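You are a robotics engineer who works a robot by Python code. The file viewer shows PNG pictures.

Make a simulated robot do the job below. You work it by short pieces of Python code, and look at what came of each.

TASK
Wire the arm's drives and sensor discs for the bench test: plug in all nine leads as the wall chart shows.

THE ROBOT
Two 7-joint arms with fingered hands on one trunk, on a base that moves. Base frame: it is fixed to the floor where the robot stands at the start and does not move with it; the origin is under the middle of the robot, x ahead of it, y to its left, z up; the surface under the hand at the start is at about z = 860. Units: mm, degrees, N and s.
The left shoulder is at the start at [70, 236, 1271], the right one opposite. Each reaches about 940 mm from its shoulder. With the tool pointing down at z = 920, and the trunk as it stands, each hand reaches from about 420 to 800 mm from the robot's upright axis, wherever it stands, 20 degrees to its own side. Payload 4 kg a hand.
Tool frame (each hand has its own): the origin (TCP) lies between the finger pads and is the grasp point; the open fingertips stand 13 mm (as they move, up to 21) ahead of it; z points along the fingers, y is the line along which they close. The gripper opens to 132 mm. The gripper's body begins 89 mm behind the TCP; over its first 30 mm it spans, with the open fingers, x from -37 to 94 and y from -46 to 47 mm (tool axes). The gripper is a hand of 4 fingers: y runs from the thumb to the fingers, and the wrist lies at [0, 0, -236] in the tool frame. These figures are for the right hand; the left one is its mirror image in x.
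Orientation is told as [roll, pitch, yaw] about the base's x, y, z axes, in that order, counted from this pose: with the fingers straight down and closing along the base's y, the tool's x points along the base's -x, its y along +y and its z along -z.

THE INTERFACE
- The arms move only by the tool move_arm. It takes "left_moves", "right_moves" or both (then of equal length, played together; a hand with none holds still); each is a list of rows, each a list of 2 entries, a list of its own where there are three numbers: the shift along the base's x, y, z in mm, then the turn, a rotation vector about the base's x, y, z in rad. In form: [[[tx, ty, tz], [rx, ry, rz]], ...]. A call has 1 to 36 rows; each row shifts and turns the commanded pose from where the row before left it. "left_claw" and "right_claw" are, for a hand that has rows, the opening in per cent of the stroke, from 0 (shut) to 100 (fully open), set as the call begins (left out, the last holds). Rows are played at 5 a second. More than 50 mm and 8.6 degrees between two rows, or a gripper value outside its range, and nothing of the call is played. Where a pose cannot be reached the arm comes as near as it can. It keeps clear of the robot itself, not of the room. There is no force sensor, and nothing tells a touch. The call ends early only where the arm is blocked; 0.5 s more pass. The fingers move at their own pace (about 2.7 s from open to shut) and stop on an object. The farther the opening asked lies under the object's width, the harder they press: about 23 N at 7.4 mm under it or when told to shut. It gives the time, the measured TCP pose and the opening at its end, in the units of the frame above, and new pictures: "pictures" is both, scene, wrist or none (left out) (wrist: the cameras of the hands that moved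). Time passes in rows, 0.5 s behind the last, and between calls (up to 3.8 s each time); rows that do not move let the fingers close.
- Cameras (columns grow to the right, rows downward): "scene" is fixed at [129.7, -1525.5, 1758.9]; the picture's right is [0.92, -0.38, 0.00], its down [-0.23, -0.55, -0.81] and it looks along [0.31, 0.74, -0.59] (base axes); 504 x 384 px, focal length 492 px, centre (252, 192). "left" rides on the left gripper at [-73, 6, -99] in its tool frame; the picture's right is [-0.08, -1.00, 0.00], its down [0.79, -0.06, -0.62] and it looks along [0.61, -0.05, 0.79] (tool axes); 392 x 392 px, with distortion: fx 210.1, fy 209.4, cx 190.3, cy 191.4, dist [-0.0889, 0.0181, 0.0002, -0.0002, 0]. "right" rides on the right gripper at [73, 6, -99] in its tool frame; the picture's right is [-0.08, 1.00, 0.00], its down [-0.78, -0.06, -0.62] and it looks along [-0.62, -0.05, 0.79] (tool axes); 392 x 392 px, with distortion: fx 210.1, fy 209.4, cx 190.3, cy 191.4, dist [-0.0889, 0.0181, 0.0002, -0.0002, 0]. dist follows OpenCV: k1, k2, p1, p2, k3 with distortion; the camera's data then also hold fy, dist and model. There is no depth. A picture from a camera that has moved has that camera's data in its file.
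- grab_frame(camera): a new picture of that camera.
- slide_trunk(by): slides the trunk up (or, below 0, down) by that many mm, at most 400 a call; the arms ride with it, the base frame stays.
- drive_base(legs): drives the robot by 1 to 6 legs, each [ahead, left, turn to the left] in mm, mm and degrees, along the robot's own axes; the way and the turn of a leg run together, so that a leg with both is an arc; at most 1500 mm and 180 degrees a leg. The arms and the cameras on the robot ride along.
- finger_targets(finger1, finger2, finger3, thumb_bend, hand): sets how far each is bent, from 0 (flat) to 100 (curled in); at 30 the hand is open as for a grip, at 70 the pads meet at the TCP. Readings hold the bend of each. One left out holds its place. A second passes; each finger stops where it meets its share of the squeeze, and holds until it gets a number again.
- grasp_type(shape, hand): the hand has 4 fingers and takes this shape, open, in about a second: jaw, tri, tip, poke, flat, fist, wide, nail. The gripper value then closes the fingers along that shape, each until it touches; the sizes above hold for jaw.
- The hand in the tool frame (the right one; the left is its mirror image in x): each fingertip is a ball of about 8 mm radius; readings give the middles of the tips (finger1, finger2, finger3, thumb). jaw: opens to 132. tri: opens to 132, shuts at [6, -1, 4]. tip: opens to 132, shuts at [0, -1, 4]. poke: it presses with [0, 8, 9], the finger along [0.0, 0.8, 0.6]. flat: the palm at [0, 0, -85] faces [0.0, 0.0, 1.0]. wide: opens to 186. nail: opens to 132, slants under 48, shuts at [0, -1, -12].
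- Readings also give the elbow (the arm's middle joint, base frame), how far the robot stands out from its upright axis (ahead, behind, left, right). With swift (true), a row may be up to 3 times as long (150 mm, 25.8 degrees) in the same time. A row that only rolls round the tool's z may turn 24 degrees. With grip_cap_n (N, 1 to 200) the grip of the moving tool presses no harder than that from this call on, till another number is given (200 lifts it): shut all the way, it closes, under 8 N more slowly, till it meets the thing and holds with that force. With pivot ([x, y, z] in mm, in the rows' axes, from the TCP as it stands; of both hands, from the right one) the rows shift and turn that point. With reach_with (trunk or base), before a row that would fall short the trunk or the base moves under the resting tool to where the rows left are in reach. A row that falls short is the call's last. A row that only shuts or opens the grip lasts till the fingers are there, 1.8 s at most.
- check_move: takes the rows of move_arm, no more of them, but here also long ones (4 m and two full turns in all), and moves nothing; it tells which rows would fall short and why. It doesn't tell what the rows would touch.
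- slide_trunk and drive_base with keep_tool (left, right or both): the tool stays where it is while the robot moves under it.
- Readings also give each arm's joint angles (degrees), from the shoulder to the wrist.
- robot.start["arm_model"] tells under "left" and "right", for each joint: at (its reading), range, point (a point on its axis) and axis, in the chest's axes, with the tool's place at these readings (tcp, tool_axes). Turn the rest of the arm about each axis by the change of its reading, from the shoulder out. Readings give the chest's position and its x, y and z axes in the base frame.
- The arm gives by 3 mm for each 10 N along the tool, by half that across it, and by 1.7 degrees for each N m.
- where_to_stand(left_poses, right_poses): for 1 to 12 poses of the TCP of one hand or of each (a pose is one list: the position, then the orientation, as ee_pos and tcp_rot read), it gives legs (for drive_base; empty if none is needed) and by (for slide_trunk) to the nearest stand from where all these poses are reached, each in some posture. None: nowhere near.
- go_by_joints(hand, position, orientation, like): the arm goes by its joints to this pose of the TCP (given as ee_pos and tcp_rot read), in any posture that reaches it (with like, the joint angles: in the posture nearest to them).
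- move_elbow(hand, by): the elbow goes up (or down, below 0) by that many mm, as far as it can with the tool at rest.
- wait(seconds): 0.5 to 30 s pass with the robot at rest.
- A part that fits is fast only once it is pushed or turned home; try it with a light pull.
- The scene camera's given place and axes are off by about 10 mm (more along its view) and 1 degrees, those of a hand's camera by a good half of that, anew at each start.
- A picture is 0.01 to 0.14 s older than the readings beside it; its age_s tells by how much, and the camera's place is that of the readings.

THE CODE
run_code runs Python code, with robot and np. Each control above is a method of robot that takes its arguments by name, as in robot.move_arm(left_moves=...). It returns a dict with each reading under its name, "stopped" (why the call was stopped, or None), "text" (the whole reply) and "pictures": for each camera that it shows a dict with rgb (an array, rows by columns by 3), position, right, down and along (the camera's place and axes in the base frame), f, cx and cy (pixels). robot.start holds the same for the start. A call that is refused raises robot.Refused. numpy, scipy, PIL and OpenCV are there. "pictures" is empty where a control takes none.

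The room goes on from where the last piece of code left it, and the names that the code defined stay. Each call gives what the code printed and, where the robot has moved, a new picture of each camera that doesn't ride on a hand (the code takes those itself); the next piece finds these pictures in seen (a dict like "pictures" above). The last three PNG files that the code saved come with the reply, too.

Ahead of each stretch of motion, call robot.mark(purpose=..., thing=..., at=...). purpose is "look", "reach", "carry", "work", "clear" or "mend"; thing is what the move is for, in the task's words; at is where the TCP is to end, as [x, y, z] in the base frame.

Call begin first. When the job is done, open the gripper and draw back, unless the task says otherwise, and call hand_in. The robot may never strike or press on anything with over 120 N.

Request:
begin()

```text
The code runs in /workdir/runs/start0.
clock: 0.0
left_ee_pos: [334.4, -39.4, 1177.0]
left_tcp_rot: [0.1, 0.1, 0.0]
left_grip_width: 131.4
left_shape: jaw
left_bend: [30.0, 30.0, 30.0, 30.0]
left_fingertips: [[-23.4, 73.5, 4.6], [-0.1, 74.8, 4.6], [23.1, 73.7, 4.8], [0.0, -75.5, 3.9]]
left_joint angles: [130.1, 8.9, -86.5, 116.1, -79.0, 39.4, -67.6]
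left_elbow: [332.5, 260.1, 1496.7]
right_ee_pos: [477.4, -507.9, 1143.0]
right_tcp_rot: [0.2, 0.1, 0.0]
right_grip_width: 131.7
right_shape: jaw
right_bend: [30.0, 30.0, 30.0, 30.0]
right_fingertips: [[22.8, 74.3, 4.4], [0.4, 74.4, 4.1], [-23.3, 74.3, 5.1], [-0.7, -74.3, 3.3]]
right_joint angles: [-20.2, 131.1, 13.8, 92.7, -75.7, 37.4, 20.2]
right_elbow: [177.4, -494.5, 1480.7]
trunk travel left (down, up): [-750.0, 190.0]
robot x, y, heading: [-0.8, -1.0, 0.1]
stands out: [528.0, 288.0, 321.0, 596.0]
chest position: [3.6, -1.3, 1270.3]
chest axes: [[1.0, 0.0, -0.0029], [0.0, 1.0, 0.0017], [0.0029, -0.0017, 1.0]]
at 0 s; pictures: scene
```

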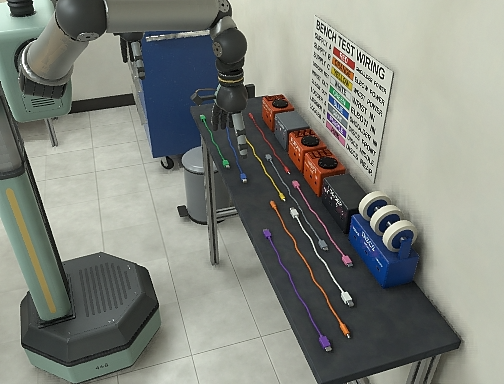

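```python
import numpy as np, cv2
from PIL import Image
print(robot.start.keys())
def save(p,name,s=3):
    im=Image.fromarray(p['rgb']); im=im.resize((im.width*s,im.height*s),Image.BICUBIC); im.save(name)
P={}
for c in ['scene','left','right']:
    r=robot.grab_frame(camera=c)
    print(r.keys())
    P[c]=r['pictures'][c]
    print({k:v for k,v in P[c].items() if k!='rgb'})
    save(P[c],c+'.png')
print(robot.start['arm_model'])
```

```text
dict_keys(['stopped', 'text', 'clock', 'left_ee_pos', 'left_tcp_rot', 'left_grip_width', 'left_shape', 'left_bend', 'left_fingertips', 'left_joint angles', 'left_elbow', 'right_ee_pos', 'right_tcp_rot', 'right_grip_width', 'right_shape', 'right_bend', 'right_fingertips', 'right_joint angles', 'right_elbow', 'trunk travel left (down, up)', 'robot x, y, heading', 'stands out', 'chest position', 'chest axes', 'pictures', 'arm_model'])
dict_keys(['stopped', 'text', 'taken', 'pictures'])
{'position': array([  129.7, -1525.5,  1758.9]), 'right': array([ 0.9237, -0.3831,  0.    ]), 'down': array([-0.2271, -0.5476, -0.8053]), 'along': array([ 0.3085,  0.7439, -0.5928]), 'f': 491.6, 'cx': 252.0, 'cy': 192.0, 'age_s': 0.036}
dict_keys(['stopped', 'text', 'taken', 'pictures'])
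{'position': array([ 407. ,  -32.7, 1275. ]), 'right': array([ 7.630e-02, -9.971e-01, -5.000e-04]), 'down': array([-0.7849, -0.0605,  0.6168]), 'along': array([-0.615 , -0.0467, -0.7872]), 'f': 210.1, 'cx': 190.3, 'cy': 191.4, 'fy': 209.4, 'dist': array([-0.0889,  0.0181,  0.0002, -0.0002,  0.    ]), 'model': 'radial', 'age_s': 0.029}
dict_keys(['stopped', 'text', 'taken', 'pictures'])
{'position': array([ 404.7, -502.6, 1241.4]), 'right': array([7.73e-02, 9.97e-01, 8.00e-04]), 'down': array([ 0.7859, -0.0615,  0.6153]), 'along': array([ 0.6135, -0.0469, -0.7883]), 'f': 210.1, 'cx': 190.3, 'cy': 191.4, 'fy': 209.4, 'dist': array([-0.0889,  0.0181,  0.0002, -0.0002,  0.    ]), 'model': 'radial', 'age_s': 0.047}
{'left': {'at': [130.1, 8.94, -86.51, 116.09, -78.95, 39.38, -67.62], 'range': [[-66.0, 170.0], [-23.0, 147.0], [-147.0, 147.0], [2.0, 144.0], [-84.0, 84.0], [-115.0, 115.0], [-172.0, 172.0]], 'point': [[66.3, 164.5, 0.2], [66.3, 237.7, 0.1], [144.9, 254.0, 66.6], [330.6, 261.2, 226.4], [280.0, -15.3, 205.2], [326.3, -34.4, 144.8], [326.6, -34.6, 89.8]], 'axis': [[0.0, -1.0, 0.0017], [-0.6463, 0.0013, 0.7631], [-0.7538, -0.1566, -0.6382], [0.6523, -0.0615, -0.7554], [-0.7117, 0.2929, -0.6385], [0.3807, 0.9247, -0.0002], [-0.0048, 0.0022, 1.0]], 'slides': [False, False, False, False, False, False, False], 'tcp': [327.4, -35.0, -91.6], 'tool_axes': [[-1.0, 0.0, -0.0048], [0.0, 1.0, -0.0022], [0.0048, -0.0022, -1.0]]}, 'right': {'at': [-20.18, 131.08, 13.83, 92.72, -75.68, 37.38, 20.16], 'range': [[-66.0, 170.0], [-23.0, 147.0], [-147.0, 147.0], [2.0, 144.0], [-84.0, 84.0], [-115.0, 115.0], [-172.0, 172.0]], 'point': [[66.3, -160.0, 0.8], [66.3, -233.3, 0.9], [89.8, -311.7, 65.4], [175.0, -489.9, 210.7], [453.1, -459.3, 175.9], [469.8, -504.2, 113.7], [470.1, -504.4,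 58.7]], 'axis': [[0.0, -1.0, 0.0017], [-0.9396, 0.0006, 0.3423], [0.2249, -0.7528, 0.6187], [0.0259, 0.6393, 0.7685], [0.2708, -0.7445, 0.6102], [0.9388, 0.3445, 0.0037], [0.0048, -0.0024, -1.0]], 'slides': [False, False, False, False, False, False, False], 'tcp': [471.0, -504.8, -122.6], 'tool_axes': [[-1.0, 0.0001, -0.0048], [0.0001, 1.0, -0.0024], [0.0048, -0.0024, -1.0]]}}
at 0 s; pictures: scene.png, left.png, right.png
```

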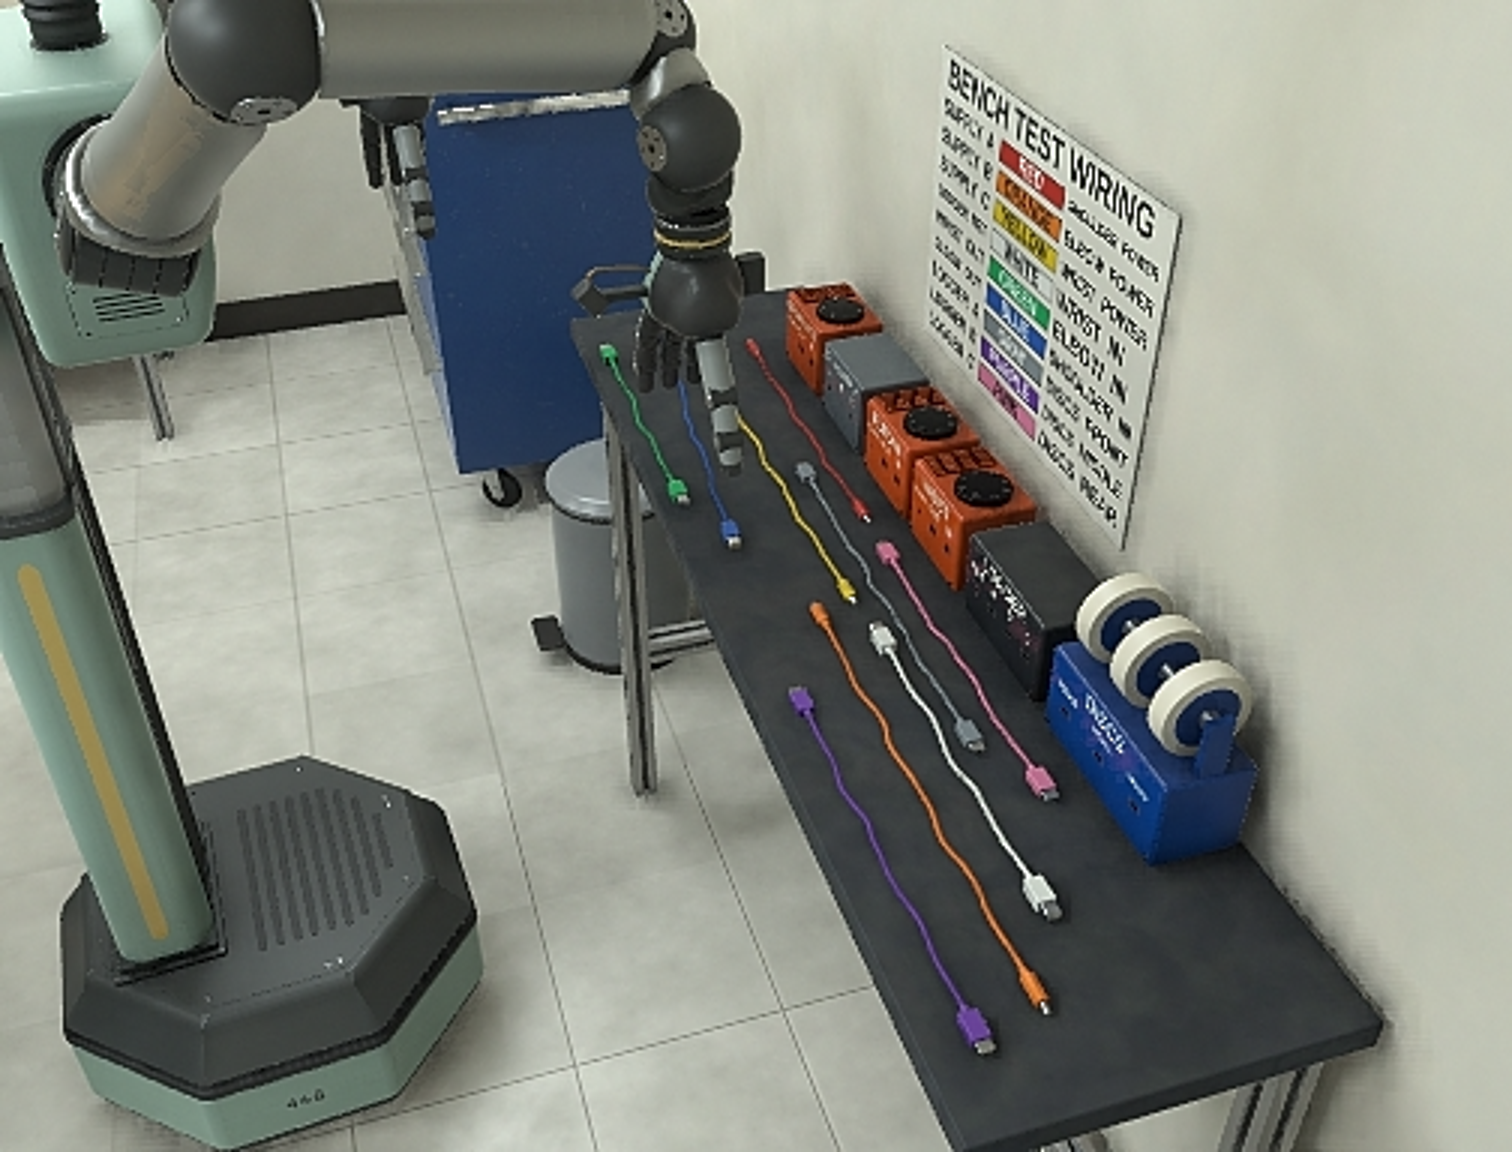

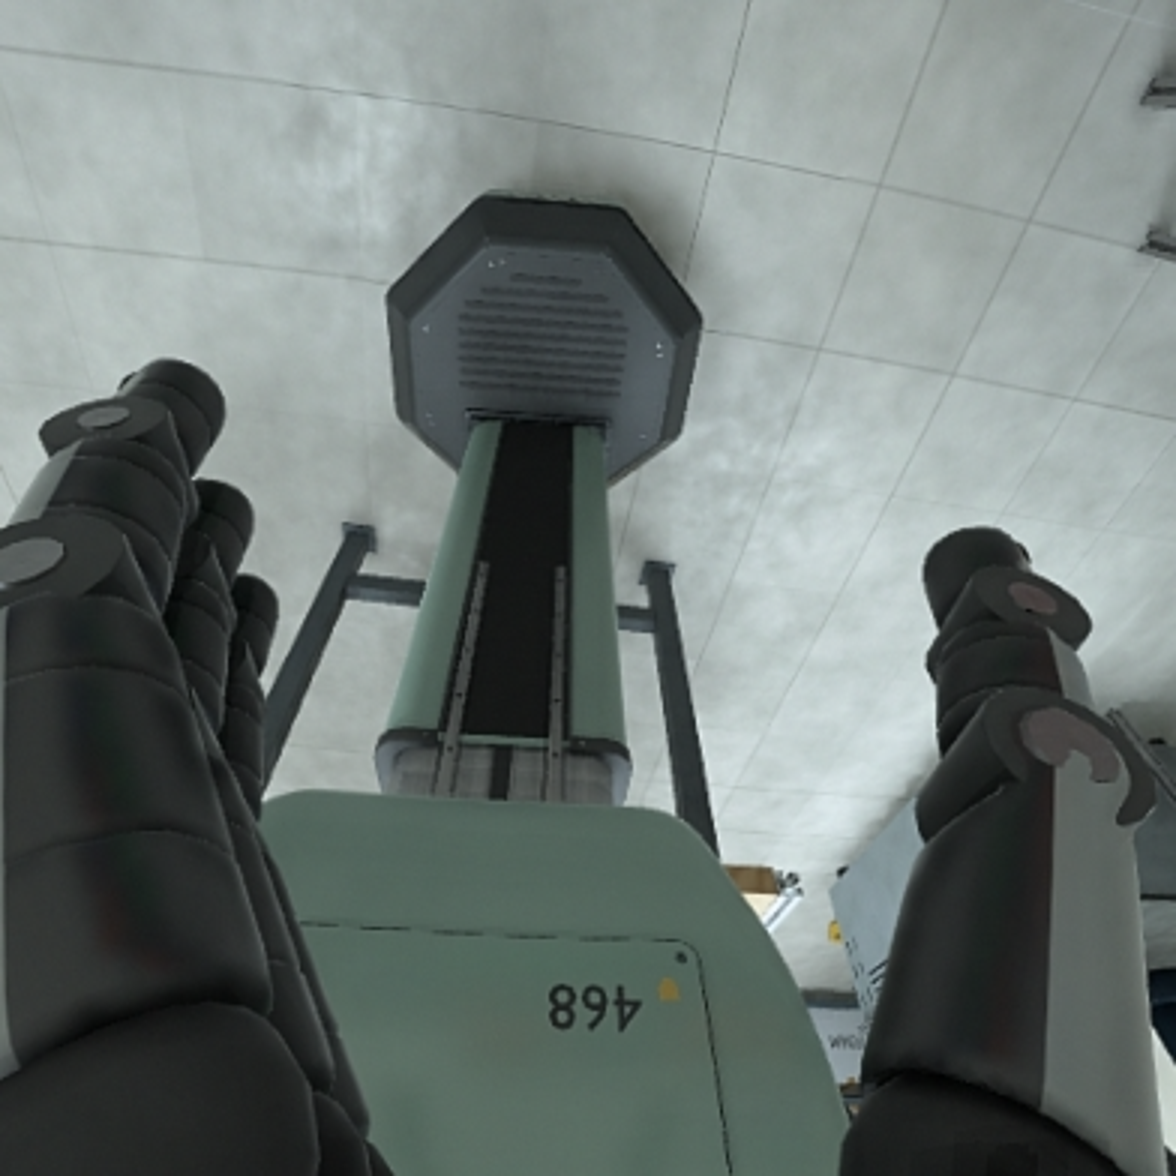

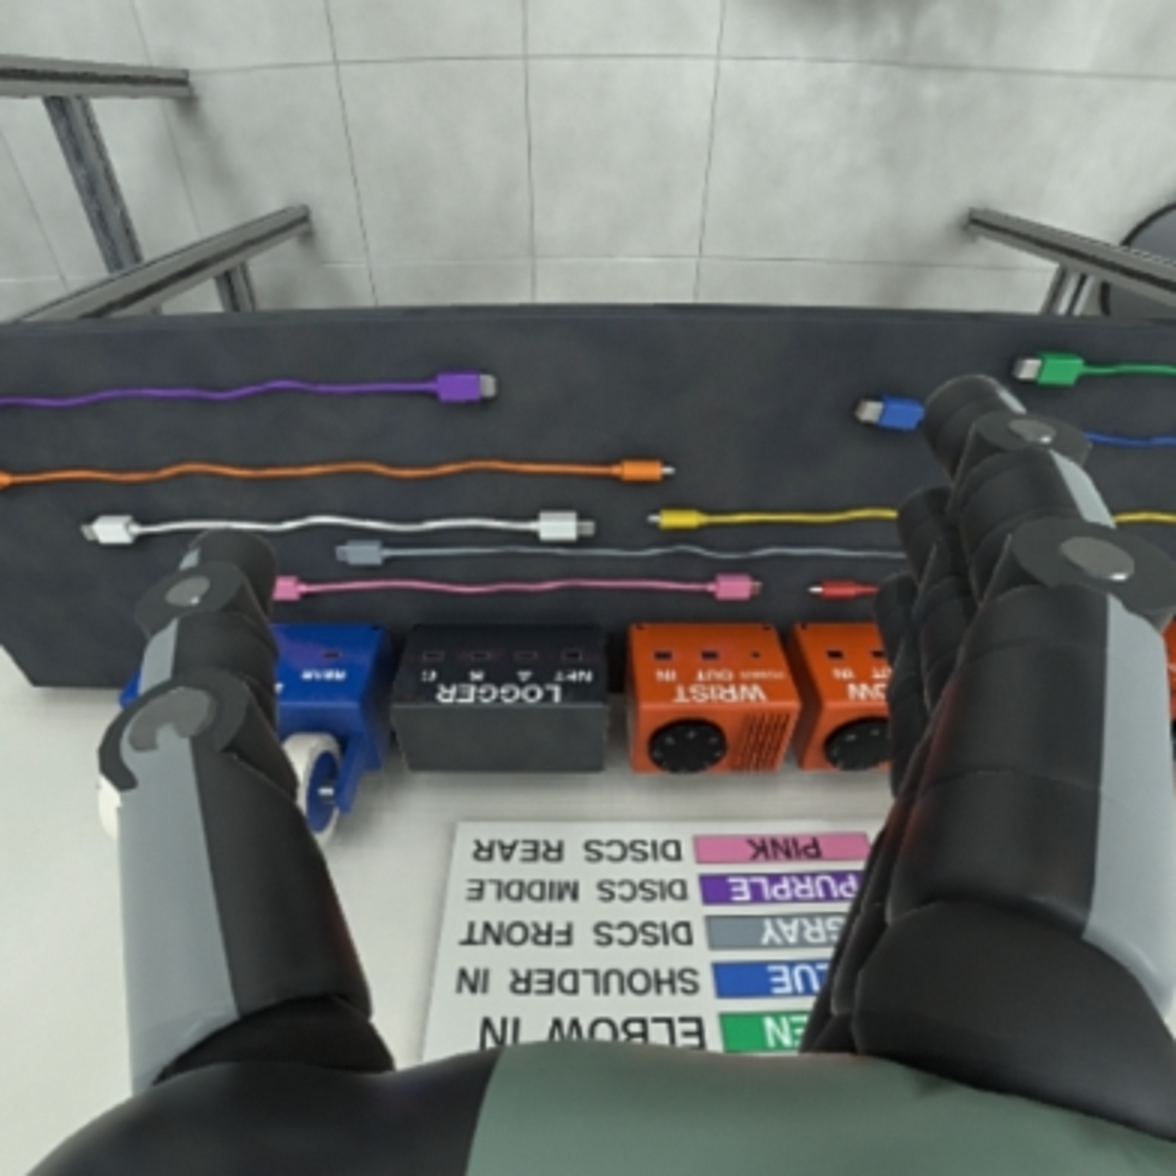

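```python
def stack(c,n=6):
    ps=[robot.grab_frame(camera=c)['pictures'][c] for i in range(n)]
    p=dict(ps[0]); p['rgb']=np.mean([q['rgb'].astype(float) for q in ps],0).round().astype(np.uint8)
    return p
def crop(p,box,name,s=8,rot=False):
    im=Image.fromarray(p['rgb']).crop(box); im=im.resize((im.width*s,im.height*s),Image.LANCZOS)
    if rot: im=im.rotate(180)
    im.save(name)
S0=stack('scene'); R0=stack('right')
src=np.float32([[315,15],[394,71],[374,183],[306,112]])
dst=np.float32([[0,0],[900,0],[900,800],[0,800]])
H=cv2.getPerspectiveTransform(src,dst)
Image.fromarray(cv2.warpPerspective(S0['rgb'],H,(900,800),flags=cv2.INTER_CUBIC)).save('a.png')
crop(S0,(250,85,430,300),'b.png',6)
crop(R0,(20,110,392,360),'c.png',4,True)
```

```text
at 0 s; pictures: a.png, b.png, c.png
```

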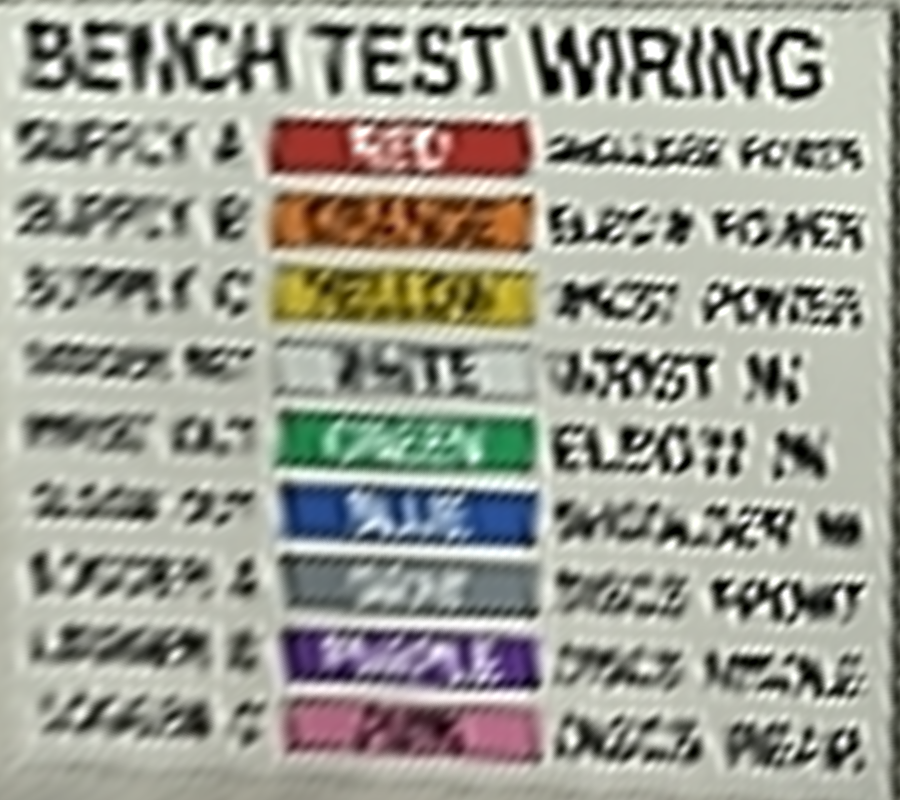

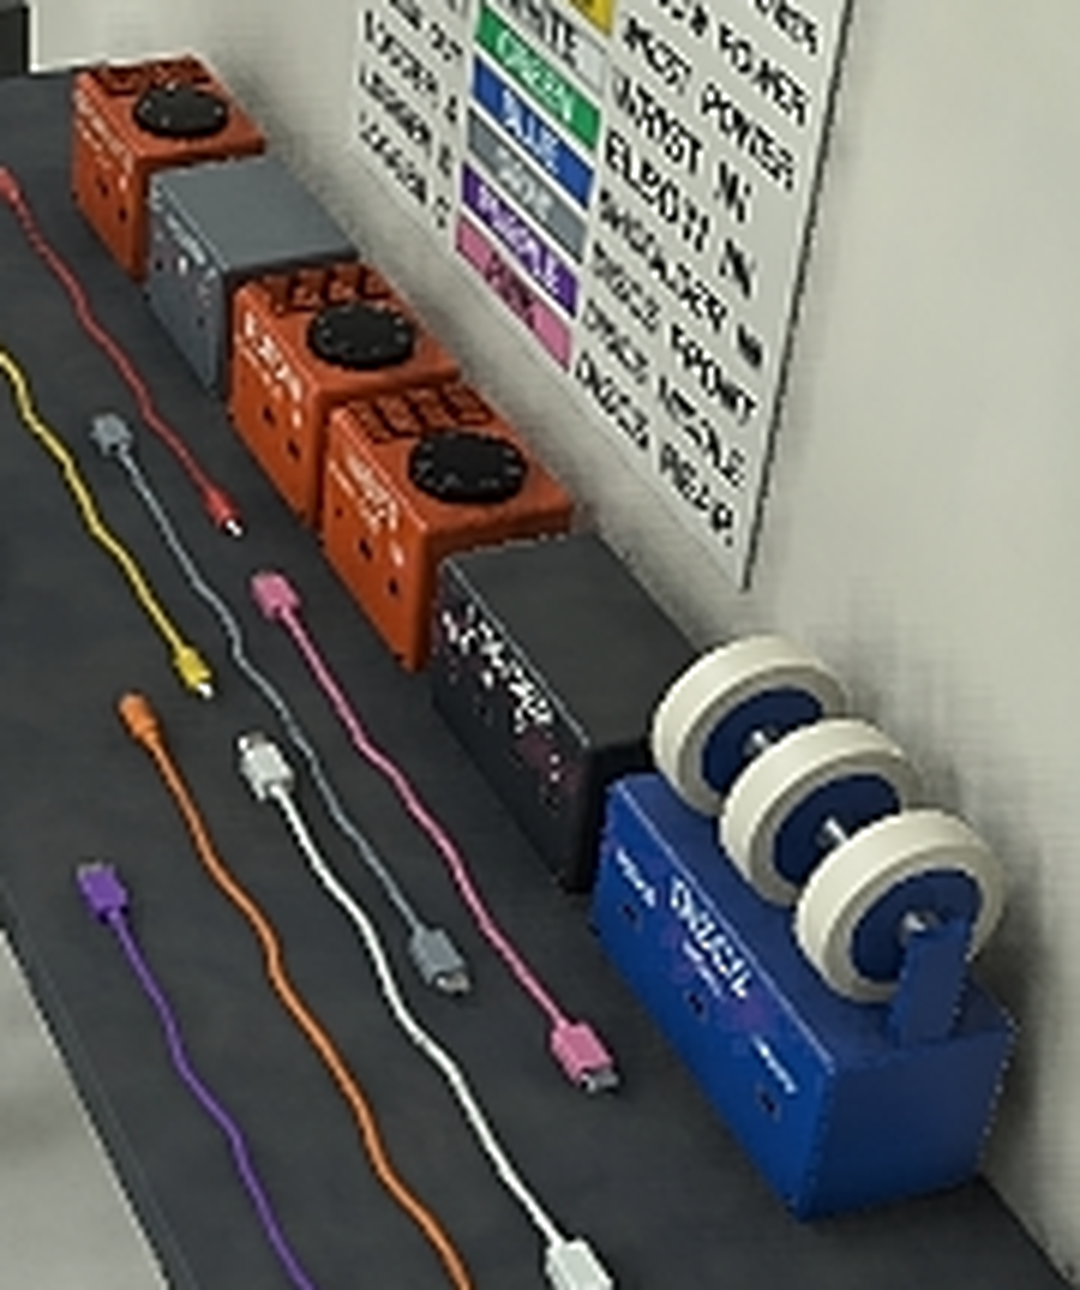

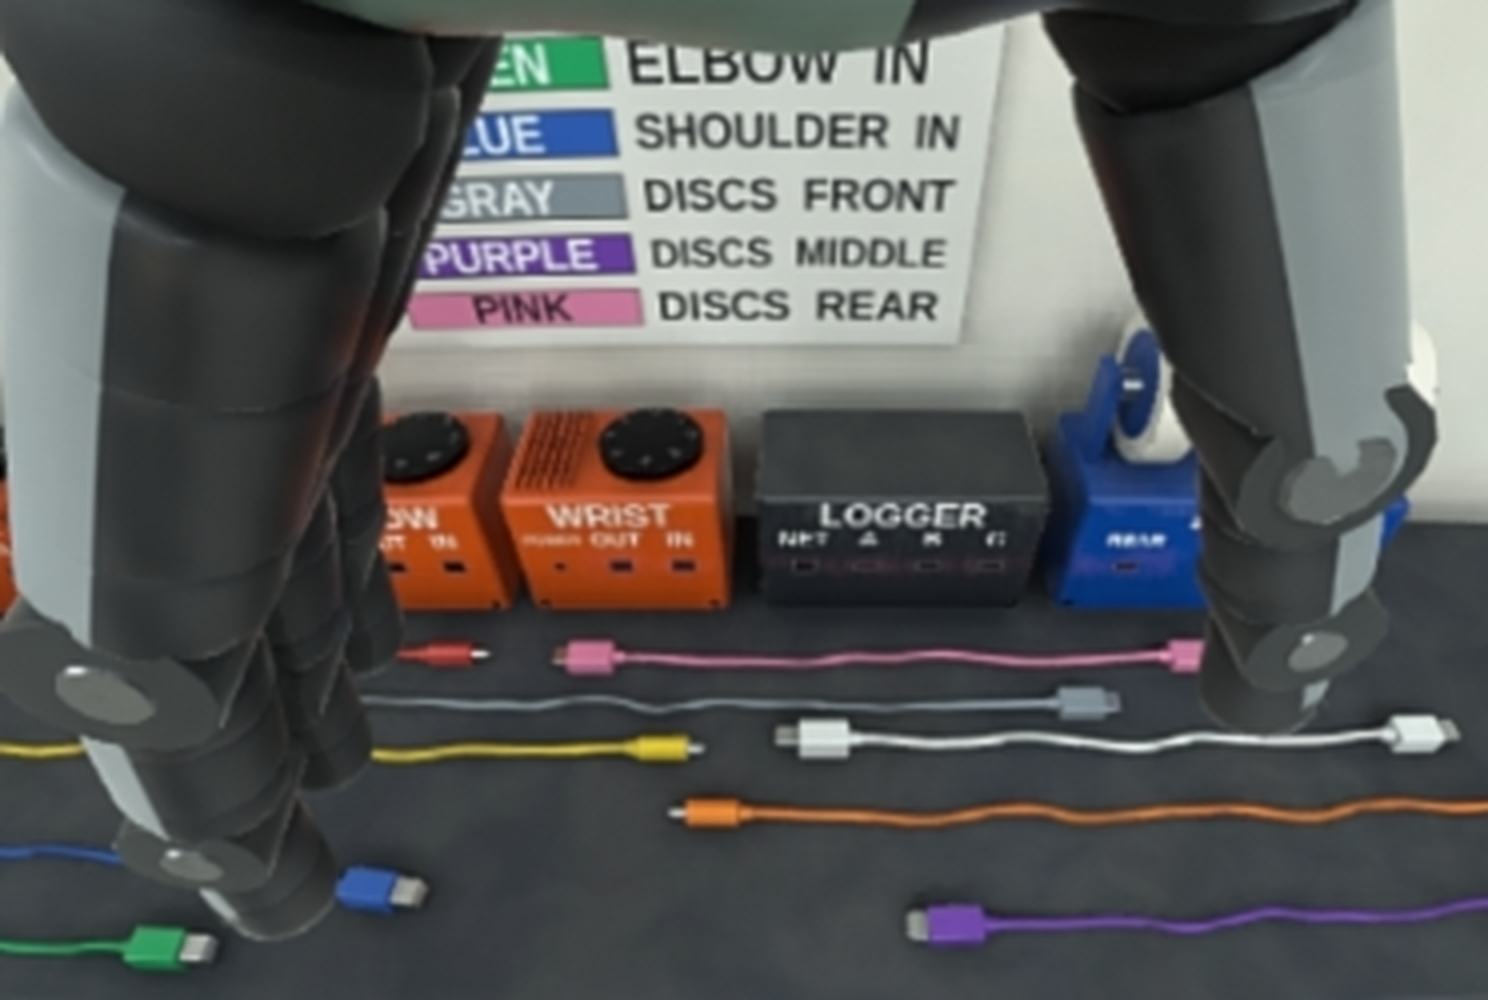

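```python
from scipy.spatial.transform import Rotation as Rot
def cam(p):
    Rm=np.array([p['right'],p['down'],p['along']],float)
    u,s,vt=np.linalg.svd(Rm); Rm=u@vt
    K=np.array([[p['f'],0,p['cx']],[0,p.get('fy',p['f']),p['cy']],[0,0,1.]])
    d=np.array(p.get('dist',np.zeros(5)),float)
    return np.array(p['position'],float),Rm,K,d
def proj(p,X):
    C,Rm,K,d=cam(p); X=np.atleast_2d(np.array(X,float))
    Y=(X-C)@Rm.T
    x=Y[:,0]/Y[:,2]; y=Y[:,1]/Y[:,2]; r2=x*x+y*y
    k=1+d[0]*r2+d[1]*r2*r2+d[4]*r2**3
    xd=x*k+2*d[2]*x*y+d[3]*(r2+2*x*x); yd=y*k+d[2]*(r2+2*y*y)+2*d[3]*x*y
    return np.c_[K[0,0]*xd+K[0,2],K[1,1]*yd+K[1,2]]
def ray(p,uv):
    C,Rm,K,d=cam(p)
    n=cv2.undistortPointsIter(np.array([[uv]],float),K,d,None,None,(cv2.TERM_CRITERIA_COUNT|cv2.TERM_CRITERIA_EPS,50,1e-9))[0,0]
    v=Rm.T@np.array([n[0],n[1],1.]); return C,v/np.linalg.norm(v)
def onplane(p,uv,n,c):
    C,v=ray(p,uv); n=np.array(n,float); return C+v*(c-C@n)/(v@n)
def onz(p,uv,z): return onplane(p,uv,[0,0,1],z)
def tri(obs):
    A=np.zeros((3,3));b=np.zeros(3)
    for p,uv in obs:
        C,v=ray(p,uv); M=np.eye(3)-np.outer(v,v); A+=M;b+=M@C
    X=np.linalg.solve(A,b)
    return X,[np.round(proj(p,X)[0]-uv,1) for p,uv in obs]
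def ortho(p,O,U,V,nu,nv,s):
    # picture of plane: pixel (i,j) = O+U*i/s+V*j/s
    i,j=np.meshgrid(np.arange(int(nu*s)),np.arange(int(nv*s)))
    X=np.array(O,float)+np.outer(i.ravel()/s,U)+np.outer(j.ravel()/s,V)
    uv=proj(p,X).astype(np.float32)
    return cv2.remap(p['rgb'],uv[:,0].reshape(i.shape),uv[:,1].reshape(i.shape),cv2.INTER_CUBIC)
def top(p,x0,x1,y0,y1,z,s,grid=50):
    im=ortho(p,[x1,y1,z],[0,-1,0],[-1,0,0],y1-y0,x1-x0,s).copy()
    if grid:
        for x in range(int(np.ceil(x0/grid)*grid),int(x1)+1,grid):
            j=int((x1-x)*s); cv2.line(im,(0,j),(12,j),(255,255,0),1); cv2.putText(im,str(x),(14,j+4),0,0.4,(255,255,0),1)
        for y in range(int(np.ceil(y0/grid)*grid),int(y1)+1,grid):
            i=int((y1-y)*s); cv2.line(im,(i,0),(i,12),(255,255,0),1); cv2.putText(im,str(y),(i-16,24),0,0.4,(255,255,0),1)
        for x in range(int(np.ceil(x0/grid)*grid),int(x1)+1,grid):
            for y in range(int(np.ceil(y0/grid)*grid),int(y1)+1,grid):
                cv2.circle(im,(int((y1-y)*s),int((x1-x)*s)),1,(0,255,255),-1)
    return im
a=top(S0,350,850,-1150,350,865,1.0); b=top(R0,350,850,-1150,350,865,1.0)
Image.fromarray(np.vstack([a,b])).save('a.png')
for n,s_,r_ in [('purple',(801,700),(460,387)),('orange',(819,614),(642,470)),('white',(881,637),(560,526)),('yellow',(845,588),(680,519)),('pink',(887,551),(734,587)),('gray',(968,732),(365,552)),('white2',(1040,890),(112,528)),('green',(678,490),(1058,369)),('blue',(731,530),(902,412)),('red',(860,508),(838,590))]:
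    print(n,tri([(S0,(np.array(s_)+.5)/3-.5),(R0,(np.array(r_)+.5)/3-.5)]))
```

```text
purple (array([ 556.28189087, -586.10942579,  854.06460698]), [array([-2.4,  1.2]), array([0.1, 3.9])])
orange (array([ 628.65012949, -469.45893059,  848.84471686]), [array([-1.9,  1.4]), array([0.2, 3.4])])
white (array([ 668.23701243, -530.92090082,  852.62787554]), [array([-1.7,  1.4]), array([0.3, 2.9])])
yellow (array([ 671.56936632, -441.16919863,  849.17503588]), [array([-1.7,  1.5]), array([0.3, 3. ])])
pink (array([ 745.00266969, -393.22832897,  843.83881133]), [array([-1.3,  1.5]), array([0.5, 2.6])])
gray (array([ 680.1759314 , -683.7834227 ,  852.20889451]), [array([-1.8,  1.5]), array([0.3, 2.7])])
white2 (array([ 638.08981161, -874.23636237,  857.85940867]), [array([-2.3,  1.7]), array([0.5, 2.9])])
green (array([ 578.00069   , -183.01664403,  838.13442734]), [array([-2.9,  1.1]), array([-1.6,  5.3])])
blue (array([ 602.5294838 , -287.98113449,  841.63863119]), [array([-2.7,  1.5]), array([-0.5,  5. ])])
red (array([ 757.30145757, -303.13211268,  840.62466776]), [array([-1.1,  1.4]), array([0.5, 2.3])])
at 0 s; pictures: a.png
```

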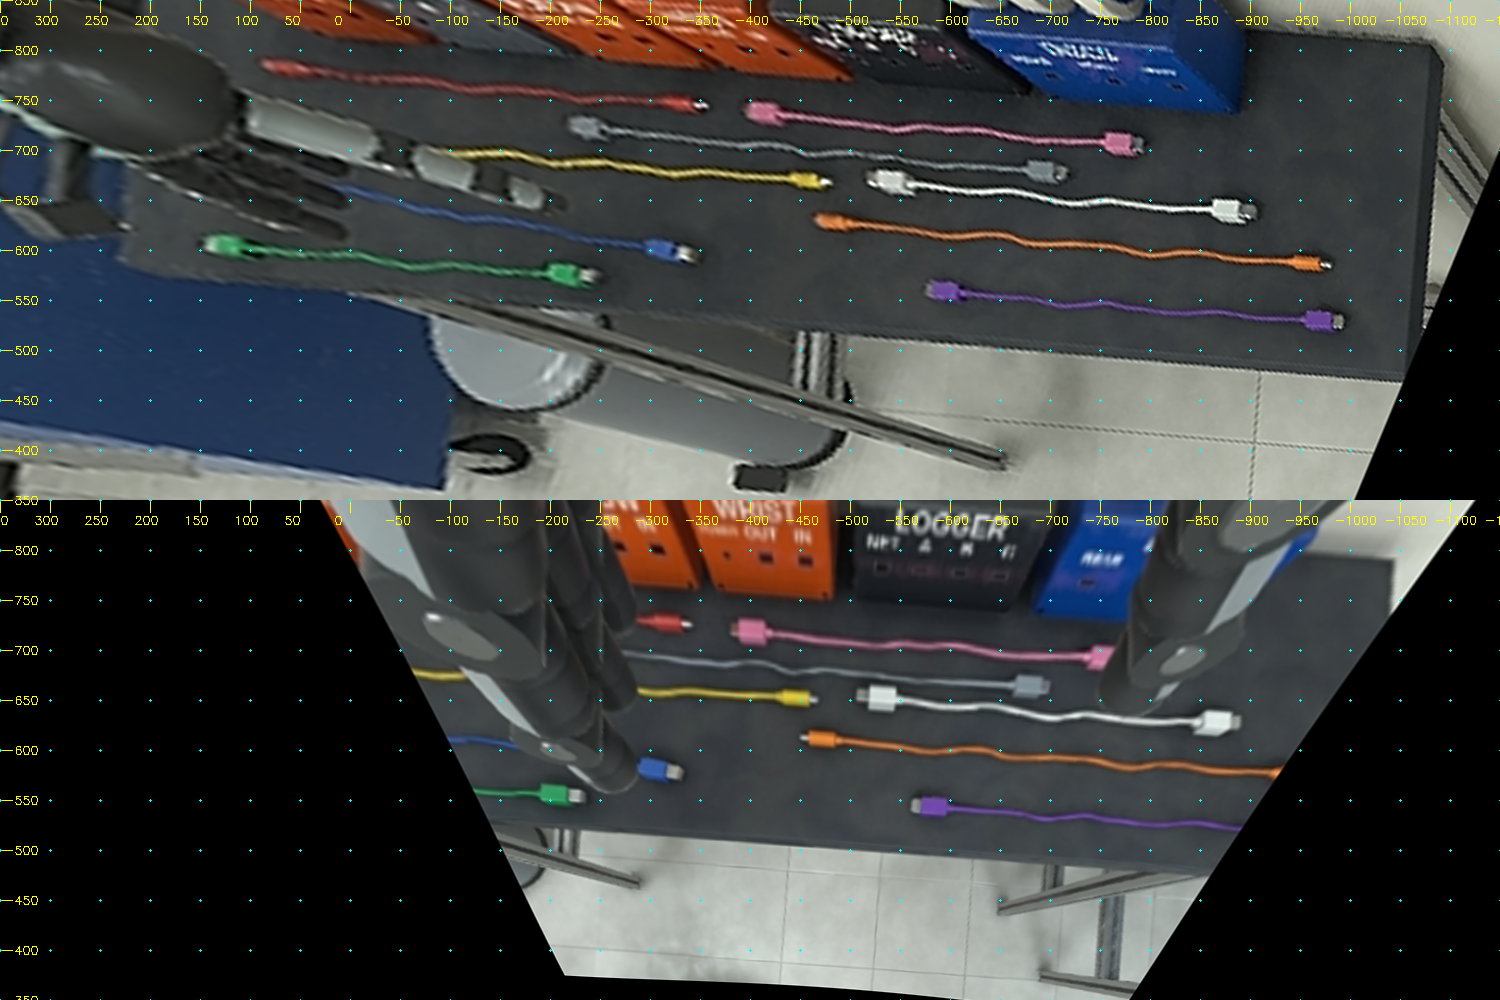

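```python
robot.mark(purpose="reach",thing="pink lead",at=[735,-400,900])
r=robot.grasp_type(shape='tip',hand='right')
print(r['text'])
R1=stack('right',3); S1=stack('scene',3)
save(R1,'a.png'); crop(S1,(180,40,290,180),'b.png',8)
```

```text
clock: 0.9
left_ee_pos: [334.3, -38.9, 1177.4]
left_tcp_rot: [0.1, 0.1, 0.0]
left_grip_width: 131.4
left_shape: jaw
left_bend: [30.0, 30.0, 30.0, 30.0]
left_fingertips: [[-23.4, 73.5, 4.6], [-0.1, 74.8, 4.6], [23.1, 73.7, 4.8], [0.0, -75.5, 3.9]]
left_joint angles: [130.1, 9.0, -86.5, 116.1, -79.0, 39.5, -67.7]
left_elbow: [335.0, 259.1, 1496.8]
right_ee_pos: [477.3, -507.4, 1142.7]
right_tcp_rot: [0.2, 0.1, 0.0]
right_grip_width: 131.8
right_shape: tip
right_bend: [2.0, 30.0, 2.0, 25.0]
right_fingertips: [[23.2, 100.8, -11.5], [0.4, 74.4, 4.1], [-23.4, 101.3, -10.5], [-0.1, -75.8, 4.2]]
right_joint angles: [-20.2, 131.1, 13.9, 92.7, -75.7, 37.4, 20.2]
right_elbow: [177.4, -494.5, 1480.7]
trunk travel left (down, up): [-750.0, 190.0]
robot x, y, heading: [-0.8, -1.0, 0.1]
stands out: [528.0, 288.0, 322.0, 596.0]
chest position: [3.6, -1.3, 1270.3]
chest axes: [[1.0, 0.0, -0.0029], [0.0, 1.0, 0.0018], [0.0029, -0.0018, 1.0]]
at 1 s; pictures: scene, a.png, b.png
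```

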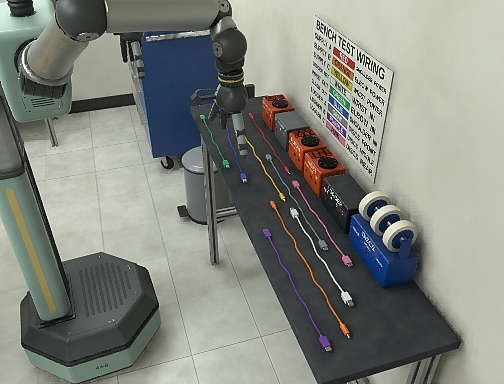

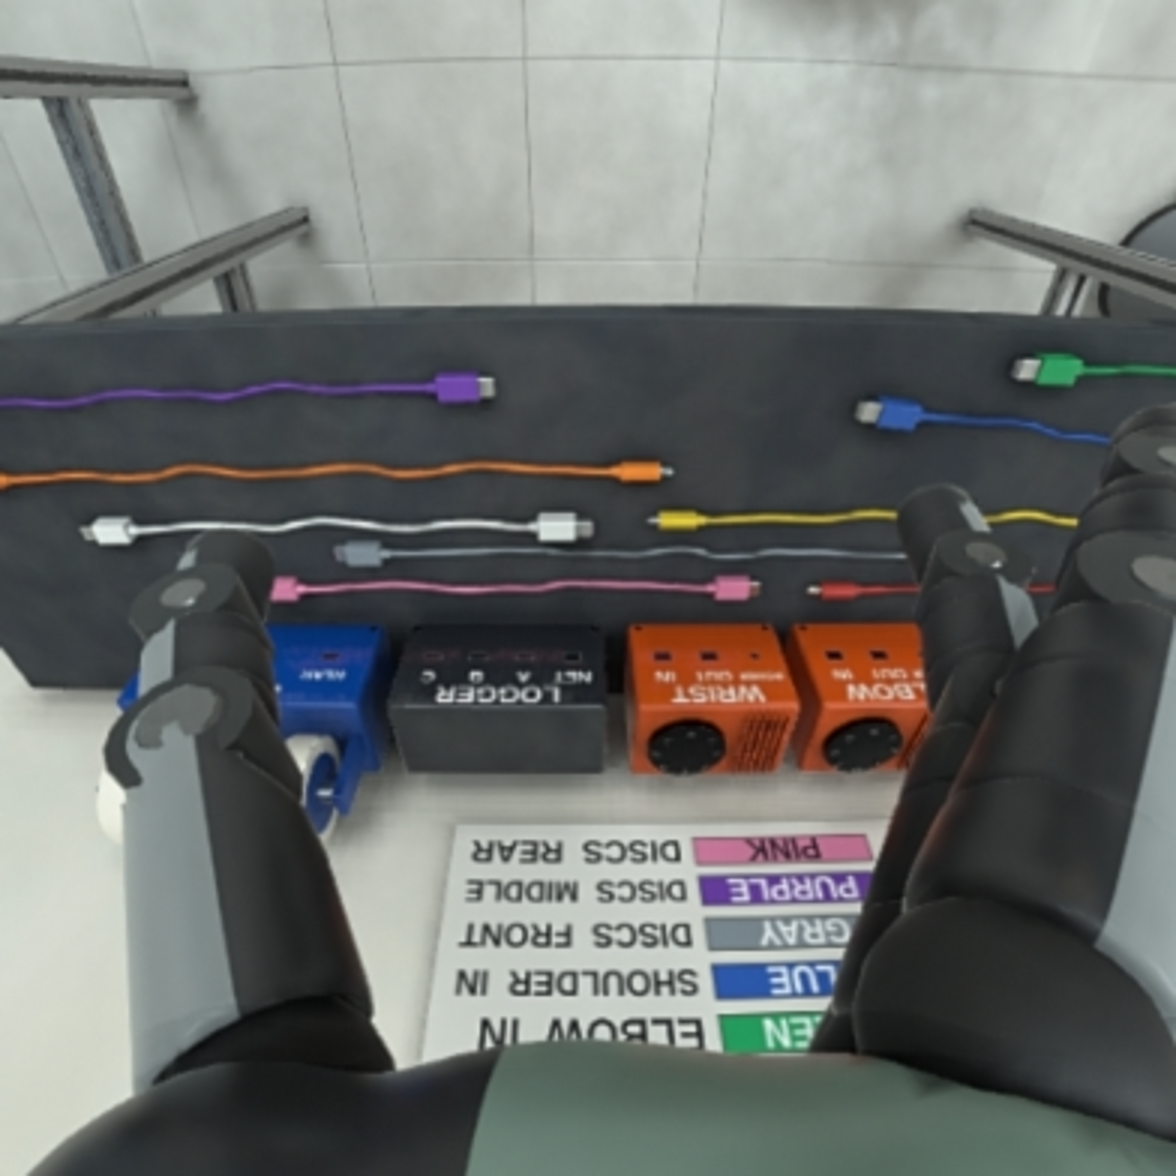

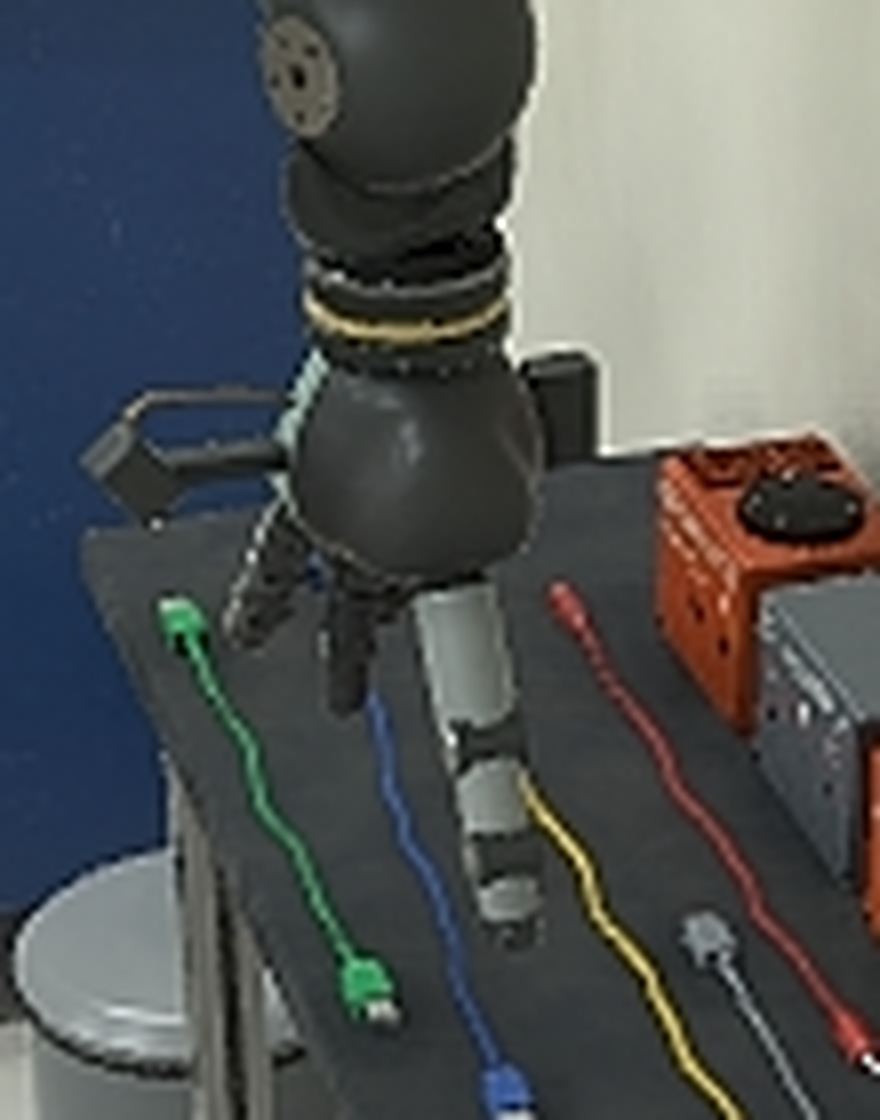

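```python
R0T=np.diag([-1.,1,-1])
def rpy2R(rpy): return Rot.from_euler('xyz',rpy,degrees=True).as_matrix()@R0T
def R2rpy(Rm): return Rot.from_matrix(Rm@R0T).as_euler('xyz',degrees=True)
st=robot.start
Rt=rpy2R(st['right_tcp_rot']); pt=np.array(st['right_ee_pos'])
C,Rm,K,d=cam(R0)
print('cam in tool',Rt.T@(C-pt),(Rm@Rt).round(4))
CT=dict(R0); CT['position']=Rt.T@(C-pt); CT['right'],CT['down'],CT['along']=Rm@Rt
f=lambda u:(np.array(u)+.5)/3-.5
for n,u,x in [('f1 dip',(1033,432),32),('f1 pip',(1095,558),33),('f2 dip',(985,555),9),('th dip',(187,590),10),('th pip',(170,725),11),('f1 dip b2',(1172,455),32),('f1 pip b2',(1175,570),33)]:
    print(n,onplane(CT,f(u),[1,0,0],x).round(1))
print((proj(CT,[[23,74.3,4.4],[0,74.4,4.1],[-23,74.3,5],[0,-75.5,3.8]])+.5)*3-.5)
print(r.keys())
```

```text
cam in tool [ 72.87162958   5.64300437 -98.25386559] [[-0.0773  0.997   0.0025]
 [-0.7848 -0.0593 -0.6169]
 [-0.6149 -0.0497  0.7871]]
f1 dip [ 32.   67.3 -19.4]
f1 pip [ 33.   55.8 -49.5]
f2 dip [  9.   68.5 -17.6]
th dip [ 10.  -67.4 -15.5]
th pip [ 11.  -53.6 -46.7]
f1 dip b2 [ 32.   81.8 -27.7]
f1 pip b2 [ 33.   62.6 -52.1]
[[977.499003   417.82919911]
 [944.52386352 525.22251177]
 [913.38125375 608.66654564]
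 [215.94892927 570.74802292]]
dict_keys(['stopped', 'text', 'clock', 'left_ee_pos', 'left_tcp_rot', 'left_grip_width', 'left_shape', 'left_bend', 'left_fingertips', 'left_joint angles', 'left_elbow', 'right_ee_pos', 'right_tcp_rot', 'right_grip_width', 'right_shape', 'right_bend', 'right_fingertips', 'right_joint angles', 'right_elbow', 'trunk travel left (down, up)', 'robot x, y, heading', 'stands out', 'chest position', 'chest axes', 'pictures'])
at 1 s; pictures: none, as the robot has not moved
```

```python
from scipy.optimize import least_squares
AM=robot.start['arm_model']
def fk(h,q):
    m=AM[h]; Rr=np.eye(3); t=np.zeros(3); pts=[]
    for i in range(7):
        a=np.array(m['axis'][i]); a=a/np.linalg.norm(a); p=np.array(m['point'][i])
        pts.append(Rr@p+t)
        Ri=Rot.from_rotvec(a*np.radians(q[i]-m['at'][i])).as_matrix()
        t=Rr@(p-Ri@p)+t; Rr=Rr@Ri
    return Rr@np.array(m['tcp'])+t, Rr@np.array(m['tool_axes']).T, np.array(pts)
def ik(h,p,Rm,q0,w=0.02):
    rg=np.array(AM[h]['range']); mid=rg.mean(1); half=(rg[:,1]-rg[:,0])/2
    def res(q):
        a,b,_=fk(h,q)
        return np.r_[a-p,Rot.from_matrix(b@Rm.T).as_rotvec()*300,w*50*((q-mid)/half)**3]
    s=least_squares(res,np.clip(q0,rg[:,0]+1,rg[:,1]-1),bounds=(rg[:,0],rg[:,1]),max_nfev=40)
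    return s.x,np.linalg.norm(s.fun[:6]),np.min(np.minimum(s.x-rg[:,0],rg[:,1]-s.x))
def Rz(a): return Rot.from_euler('z',a,degrees=True).as_matrix()
def Ry(a): return Rot.from_euler('y',a,degrees=True).as_matrix()
def Rx(a): return Rot.from_euler('x',a,degrees=True).as_matrix()
def handR(h,head,tilt=25,roll=0):
    # head: direction in which the plug points; camera behind the plug
    return Rz(head)@Rx(roll)@Ry(-tilt)@(R0T if h=='right' else Rz(180)@R0T)
print(handR('right',0).round(2))
# units from the right camera, table at 860
f=lambda u:(np.array(u)+.5)/3-.5
for n,u in [('wr bl',(775,625)),('wr br',(632,625)),('lg bl',(597,625)),('lg br',(414,625)),('disc bl',(385,625)),('el br',(795,625))]:
    print(n,onz(R0,f(u),860).round(0))
a=onz(R0,f((775,625)),860); b=onz(R0,f((385,625)),860); t_=(a-b)/np.linalg.norm(a-b); n_=np.array([t_[1],-t_[0],0]); print(n_)
for n,u in [('wr top',(710,703)),('lg top',(500,708)),('P',(755,655)),('O',(709,655)),('I',(663,655)),('net',(572,656)),('A',(526,656)),('B',(480,656)),('C',(432,656)),('rear',(331,655)),('elI',(835,654))]:
    print(n,onplane(R0,f(u),n_,a@n_).round(0))
for n,u in [('leg',(643,795)),('bin',(545,640)),('leg2',(1250,1150))]: print(n,onz(S0,f(u),0).round(0))
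for h,heads in [('right',[0,90]),('left',[0,-90])]:
  for head in heads:
    for X in [520,600]:
      out=[]
      for y in range(-700,701,100):
        q0=np.array(AM['right']['at'])
        if h=='left': q0=np.array([40,60,-20,90,-30,20,0.])
        q,e,mg=ik(h,np.array([X,y,880-1270.]),handR(h,head),q0)
        out.append('%d:%s'%(y,('%.0f'%mg) if e<2 else 'X'))
      print(h,head,X,' '.join(out))
```

```text
[[-0.91  0.    0.42]
 [ 0.    1.    0.  ]
 [-0.42  0.   -0.91]]
wr bl [ 767. -362.  860.]
wr br [ 757. -480.  860.]
lg bl [ 755. -509.  860.]
lg br [ 743. -659.  860.]
disc bl [ 742. -683.  860.]
el br [ 768. -345.  860.]
[ 0.99692465 -0.07836603  0.        ]
wr top [ 762. -430.  943.]
lg top [ 750. -581.  947.]
P [ 765. -387.  895.]
O [ 762. -423.  894.]
I [ 759. -459.  894.]
net [ 754. -529.  895.]
A [ 751. -565.  895.]
B [ 748. -601.  895.]
C [ 745. -638.  896.]
rear [ 739. -718.  895.]
elI [ 770. -322.  894.]
leg [633. 186.   0.]
bin [595. 649.   0.]
leg2 [1157. -743.   -0.]
right 0 520 -700:14 -600:25 -500:23 -400:15 -300:5 -200:X -100:X 0:X 100:X 200:X 300:X 400:X 500:X 600:X 700:X
right 0 600 -700:X -600:5 -500:8 -400:5 -300:0 -200:X -100:X 0:X 100:X 200:X 300:X 400:X 500:X 600:X 700:X
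right 90 520 -700:X -600:X -500:2 -400:5 -300:4 -200:0 -100:X 0:X 100:X 200:X 300:X 400:X 500:X 600:X 700:X
right 90 600 -700:X -600:X -500:X -400:X -300:X -200:X -100:X 0:X 100:X 200:X 300:X 400:X 500:X 600:X 700:X
left 0 520 -700:X -600:X -500:X -400:X -300:X -200:7 -100:14 0:14 100:11 200:16 300:18 400:27 500:32 600:34 700:29
left 0 600 -700:X -600:X -500:X -400:X -300:X -200:2 -100:14 0:19 100:8 200:10 300:19 400:25 500:28 600:27 700:23
left -90 520 -700:X -600:X -500:X -400:X -300:X -200:20 -100:30 0:24 100:27 200:25 300:4 400:6 500:2 600:X 700:X
left -90 600 -700:X -600:X -500:X -400:X -300:X -200:9 -100:28 0:29 100:28 200:26 300:20 400:11 500:7 600:X 700:X
at 1 s; pictures: none, as the robot has not moved
```

```python
np.set_printoptions(suppress=True,linewidth=200)
for h in ['right','left']:
  sg=-1 if h=='right' else 1
  for head,X,y in [(0,560,250*sg),(0,560,0),(-90*sg,540,100*sg),(-90*sg,400,100*sg),(0,560,450*sg)]:
    sols=[]
    rng=np.random.default_rng(0); rg=np.array(AM[h]['range'])
    for k in range(10):
        q0=rg[:,0]+(rg[:,1]-rg[:,0])*rng.uniform(.15,.85,7) if k else np.array(AM[h]['at'])
        q,e,mg=ik(h,np.array([X,y,880-1270.]),handR(h,head),q0)
        if e<2 and not any(np.abs(q-s).max()<15 for s in sols):
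            sols.append(q); print(h,head,X,y,k,q.round(0),round(mg),'elbow',fk(h,q)[2][3].round(0))
```

```text
right 0 560 -250 0 [-66. 142.  34. 114. -36. -20.  66.] 0 elbow [ 337. -432.   94.]
right 0 560 -250 1 [  83.   53. -101.  112.  -61.  -30.   52.] 23 elbow [ 297. -493.  -31.]
right 0 560 -250 3 [  7.  -3.   7. 115.  -9. -97. -88.] 18 elbow [ 142. -217. -339.]
right 0 560 -250 5 [ 59.  52. -68. 110. -75. -38.  46.] 9 elbow [ 274. -491. -109.]
right 0 560 0 1 [  95.    8. -115.   97.  -65.  -23.   88.] 19 elbow [ 414. -255.   18.]
right 0 560 0 3 [ 23.   4. -42. 102.   8. -99. -56.] 16 elbow [ 223. -234. -311.]
right 90 540 -100 1 [  87.   39. -105.   95.  -53.   11.  -33.] 31 elbow [ 353. -431.  -21.]
right 90 540 -100 5 [ 71.  40. -80.  92. -69.   2. -41.] 15 elbow [ 340. -431.  -88.]
right 90 400 -100 0 [-66. 144.  33. 125. -20.   1. -14.] 0 elbow [ 343. -422.   97.]
right 90 400 -100 7 [ 77.  52. -95. 123. -57.  -6. -24.] 21 elbow [ 296. -490.  -55.]
right 90 400 -100 9 [ 60.  51. -74. 122. -69.  -9. -27.] 15 elbow [ 278. -487. -111.]
right 0 560 -450 0 [-53. 123.  14. 104. -24.  -6.  38.] 13 elbow [ 240. -522.   93.]
right 0 560 -450 1 [ 101.   73. -123.  102.  -44.  -13.   25.] 24 elbow [ 192. -558.    8.]
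right 0 560 -450 3 [  23.   -6.   44.  104.  -17.  -99. -117.] 16 elbow [ 222. -220. -311.]
right 0 560 -450 5 [ 36.  71. -42.  99. -63. -23.  13.] 21 elbow [ 164. -555.  -93.]
right 0 560 -450 6 [ 24.  64. -21.  98. -71. -29.   8.] 13 elbow [ 160. -540. -137.]
right 0 560 -450 7 [ 58.  75. -70. 100. -56. -19.  17.] 28 elbow [ 172. -561.  -53.]
left 0 560 250 0 [  84.   53. -101.  112.  -62.  -30.   53.] 22 elbow [300. 495. -31.]
left 0 560 250 3 [  7.  -4.   7. 115. -13. -97. -85.] 18 elbow [ 143.  218. -340.]
left 0 560 250 4 [-66. 143.  34. 114. -37. -20.  67.] 0 elbow [339. 433.  94.]
left 0 560 250 5 [ 64.  53. -75. 110. -73. -36.  48.] 11 elbow [281. 495. -95.]
left 0 560 0 0 [  93.    8. -112.   96.  -67.  -24.   87.] 17 elbow [414. 260.   7.]
left 0 560 0 3 [ 24.   4. -44. 102.  12. -99. -58.] 16 elbow [ 228.  238. -309.]
left -90 540 100 0 [  84.   39. -101.   94.  -56.    9.  -34.] 28 elbow [352. 434. -33.]
left -90 540 100 5 [ 70.  39. -79.  92. -70.   1. -41.] 14 elbow [341. 433. -91.]
left -90 400 100 0 [ 78.  52. -97. 123. -57.  -6. -23.] 21 elbow [300. 491. -53.]
left -90 400 100 4 [-66. 145.  34. 125. -20.   0. -13.] 0 elbow [345. 423.  96.]
left -90 400 100 9 [ 62.  51. -76. 123. -69.  -9. -26.] 15 elbow [ 283.  489. -108.]
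left 0 560 450 0 [ 73.  75. -89. 101. -53. -17.  20.] 31 elbow [179. 566. -34.]
left 0 560 450 3 [  22.   -6.   42.  104.  -16.  -99. -117.] 16 elbow [ 219.  224. -313.]
left 0 560 450 4 [-53. 123.  14. 104. -24.  -7.  38.] 13 elbow [240. 526.  92.]
left 0 560 450 5 [ 47.  73. -56. 100. -60. -21.  16.] 24 elbow [169. 563. -73.]
left 0 560 450 6 [ 25.  64. -22.  98. -71. -29.   9.] 13 elbow [ 161.  544. -137.]
left 0 560 450 9 [  25.   -7.   48.  104.  -31. -100. -108.] 15 elbow [ 232.  217. -306.]
at 1 s; pictures: none, as the robot has not moved
```

```python
L0=P['left']
for n,u in [('legA',(188,82)),('legB',(305,215)),('legC',(972,215))]: print(n,onz(R0,f(u),0).round(0))
for n,u in [('l1',(1150,95)),('l2',(1150,245)),('l3',(658,570)),('l4',(358,535))]: print(n,onz(L0,f(u),0).round(0))
ims=[top(p,-900,1100,-2000,1000,0,0.25,250) for p in (S0,R0,L0)]
Image.fromarray(np.vstack(ims)).save('a.png')
```

```text
legA [  303. -1120.     0.]
legB [ 520. -987.    0.]
legC [602. 207.   0.]
l1 [  534. -1017.     0.]
l2 [  311. -1164.     0.]
l3 [-555. -327.    0.]
l4 [-503.  429.    0.]
at 1 s; pictures: a.png
```

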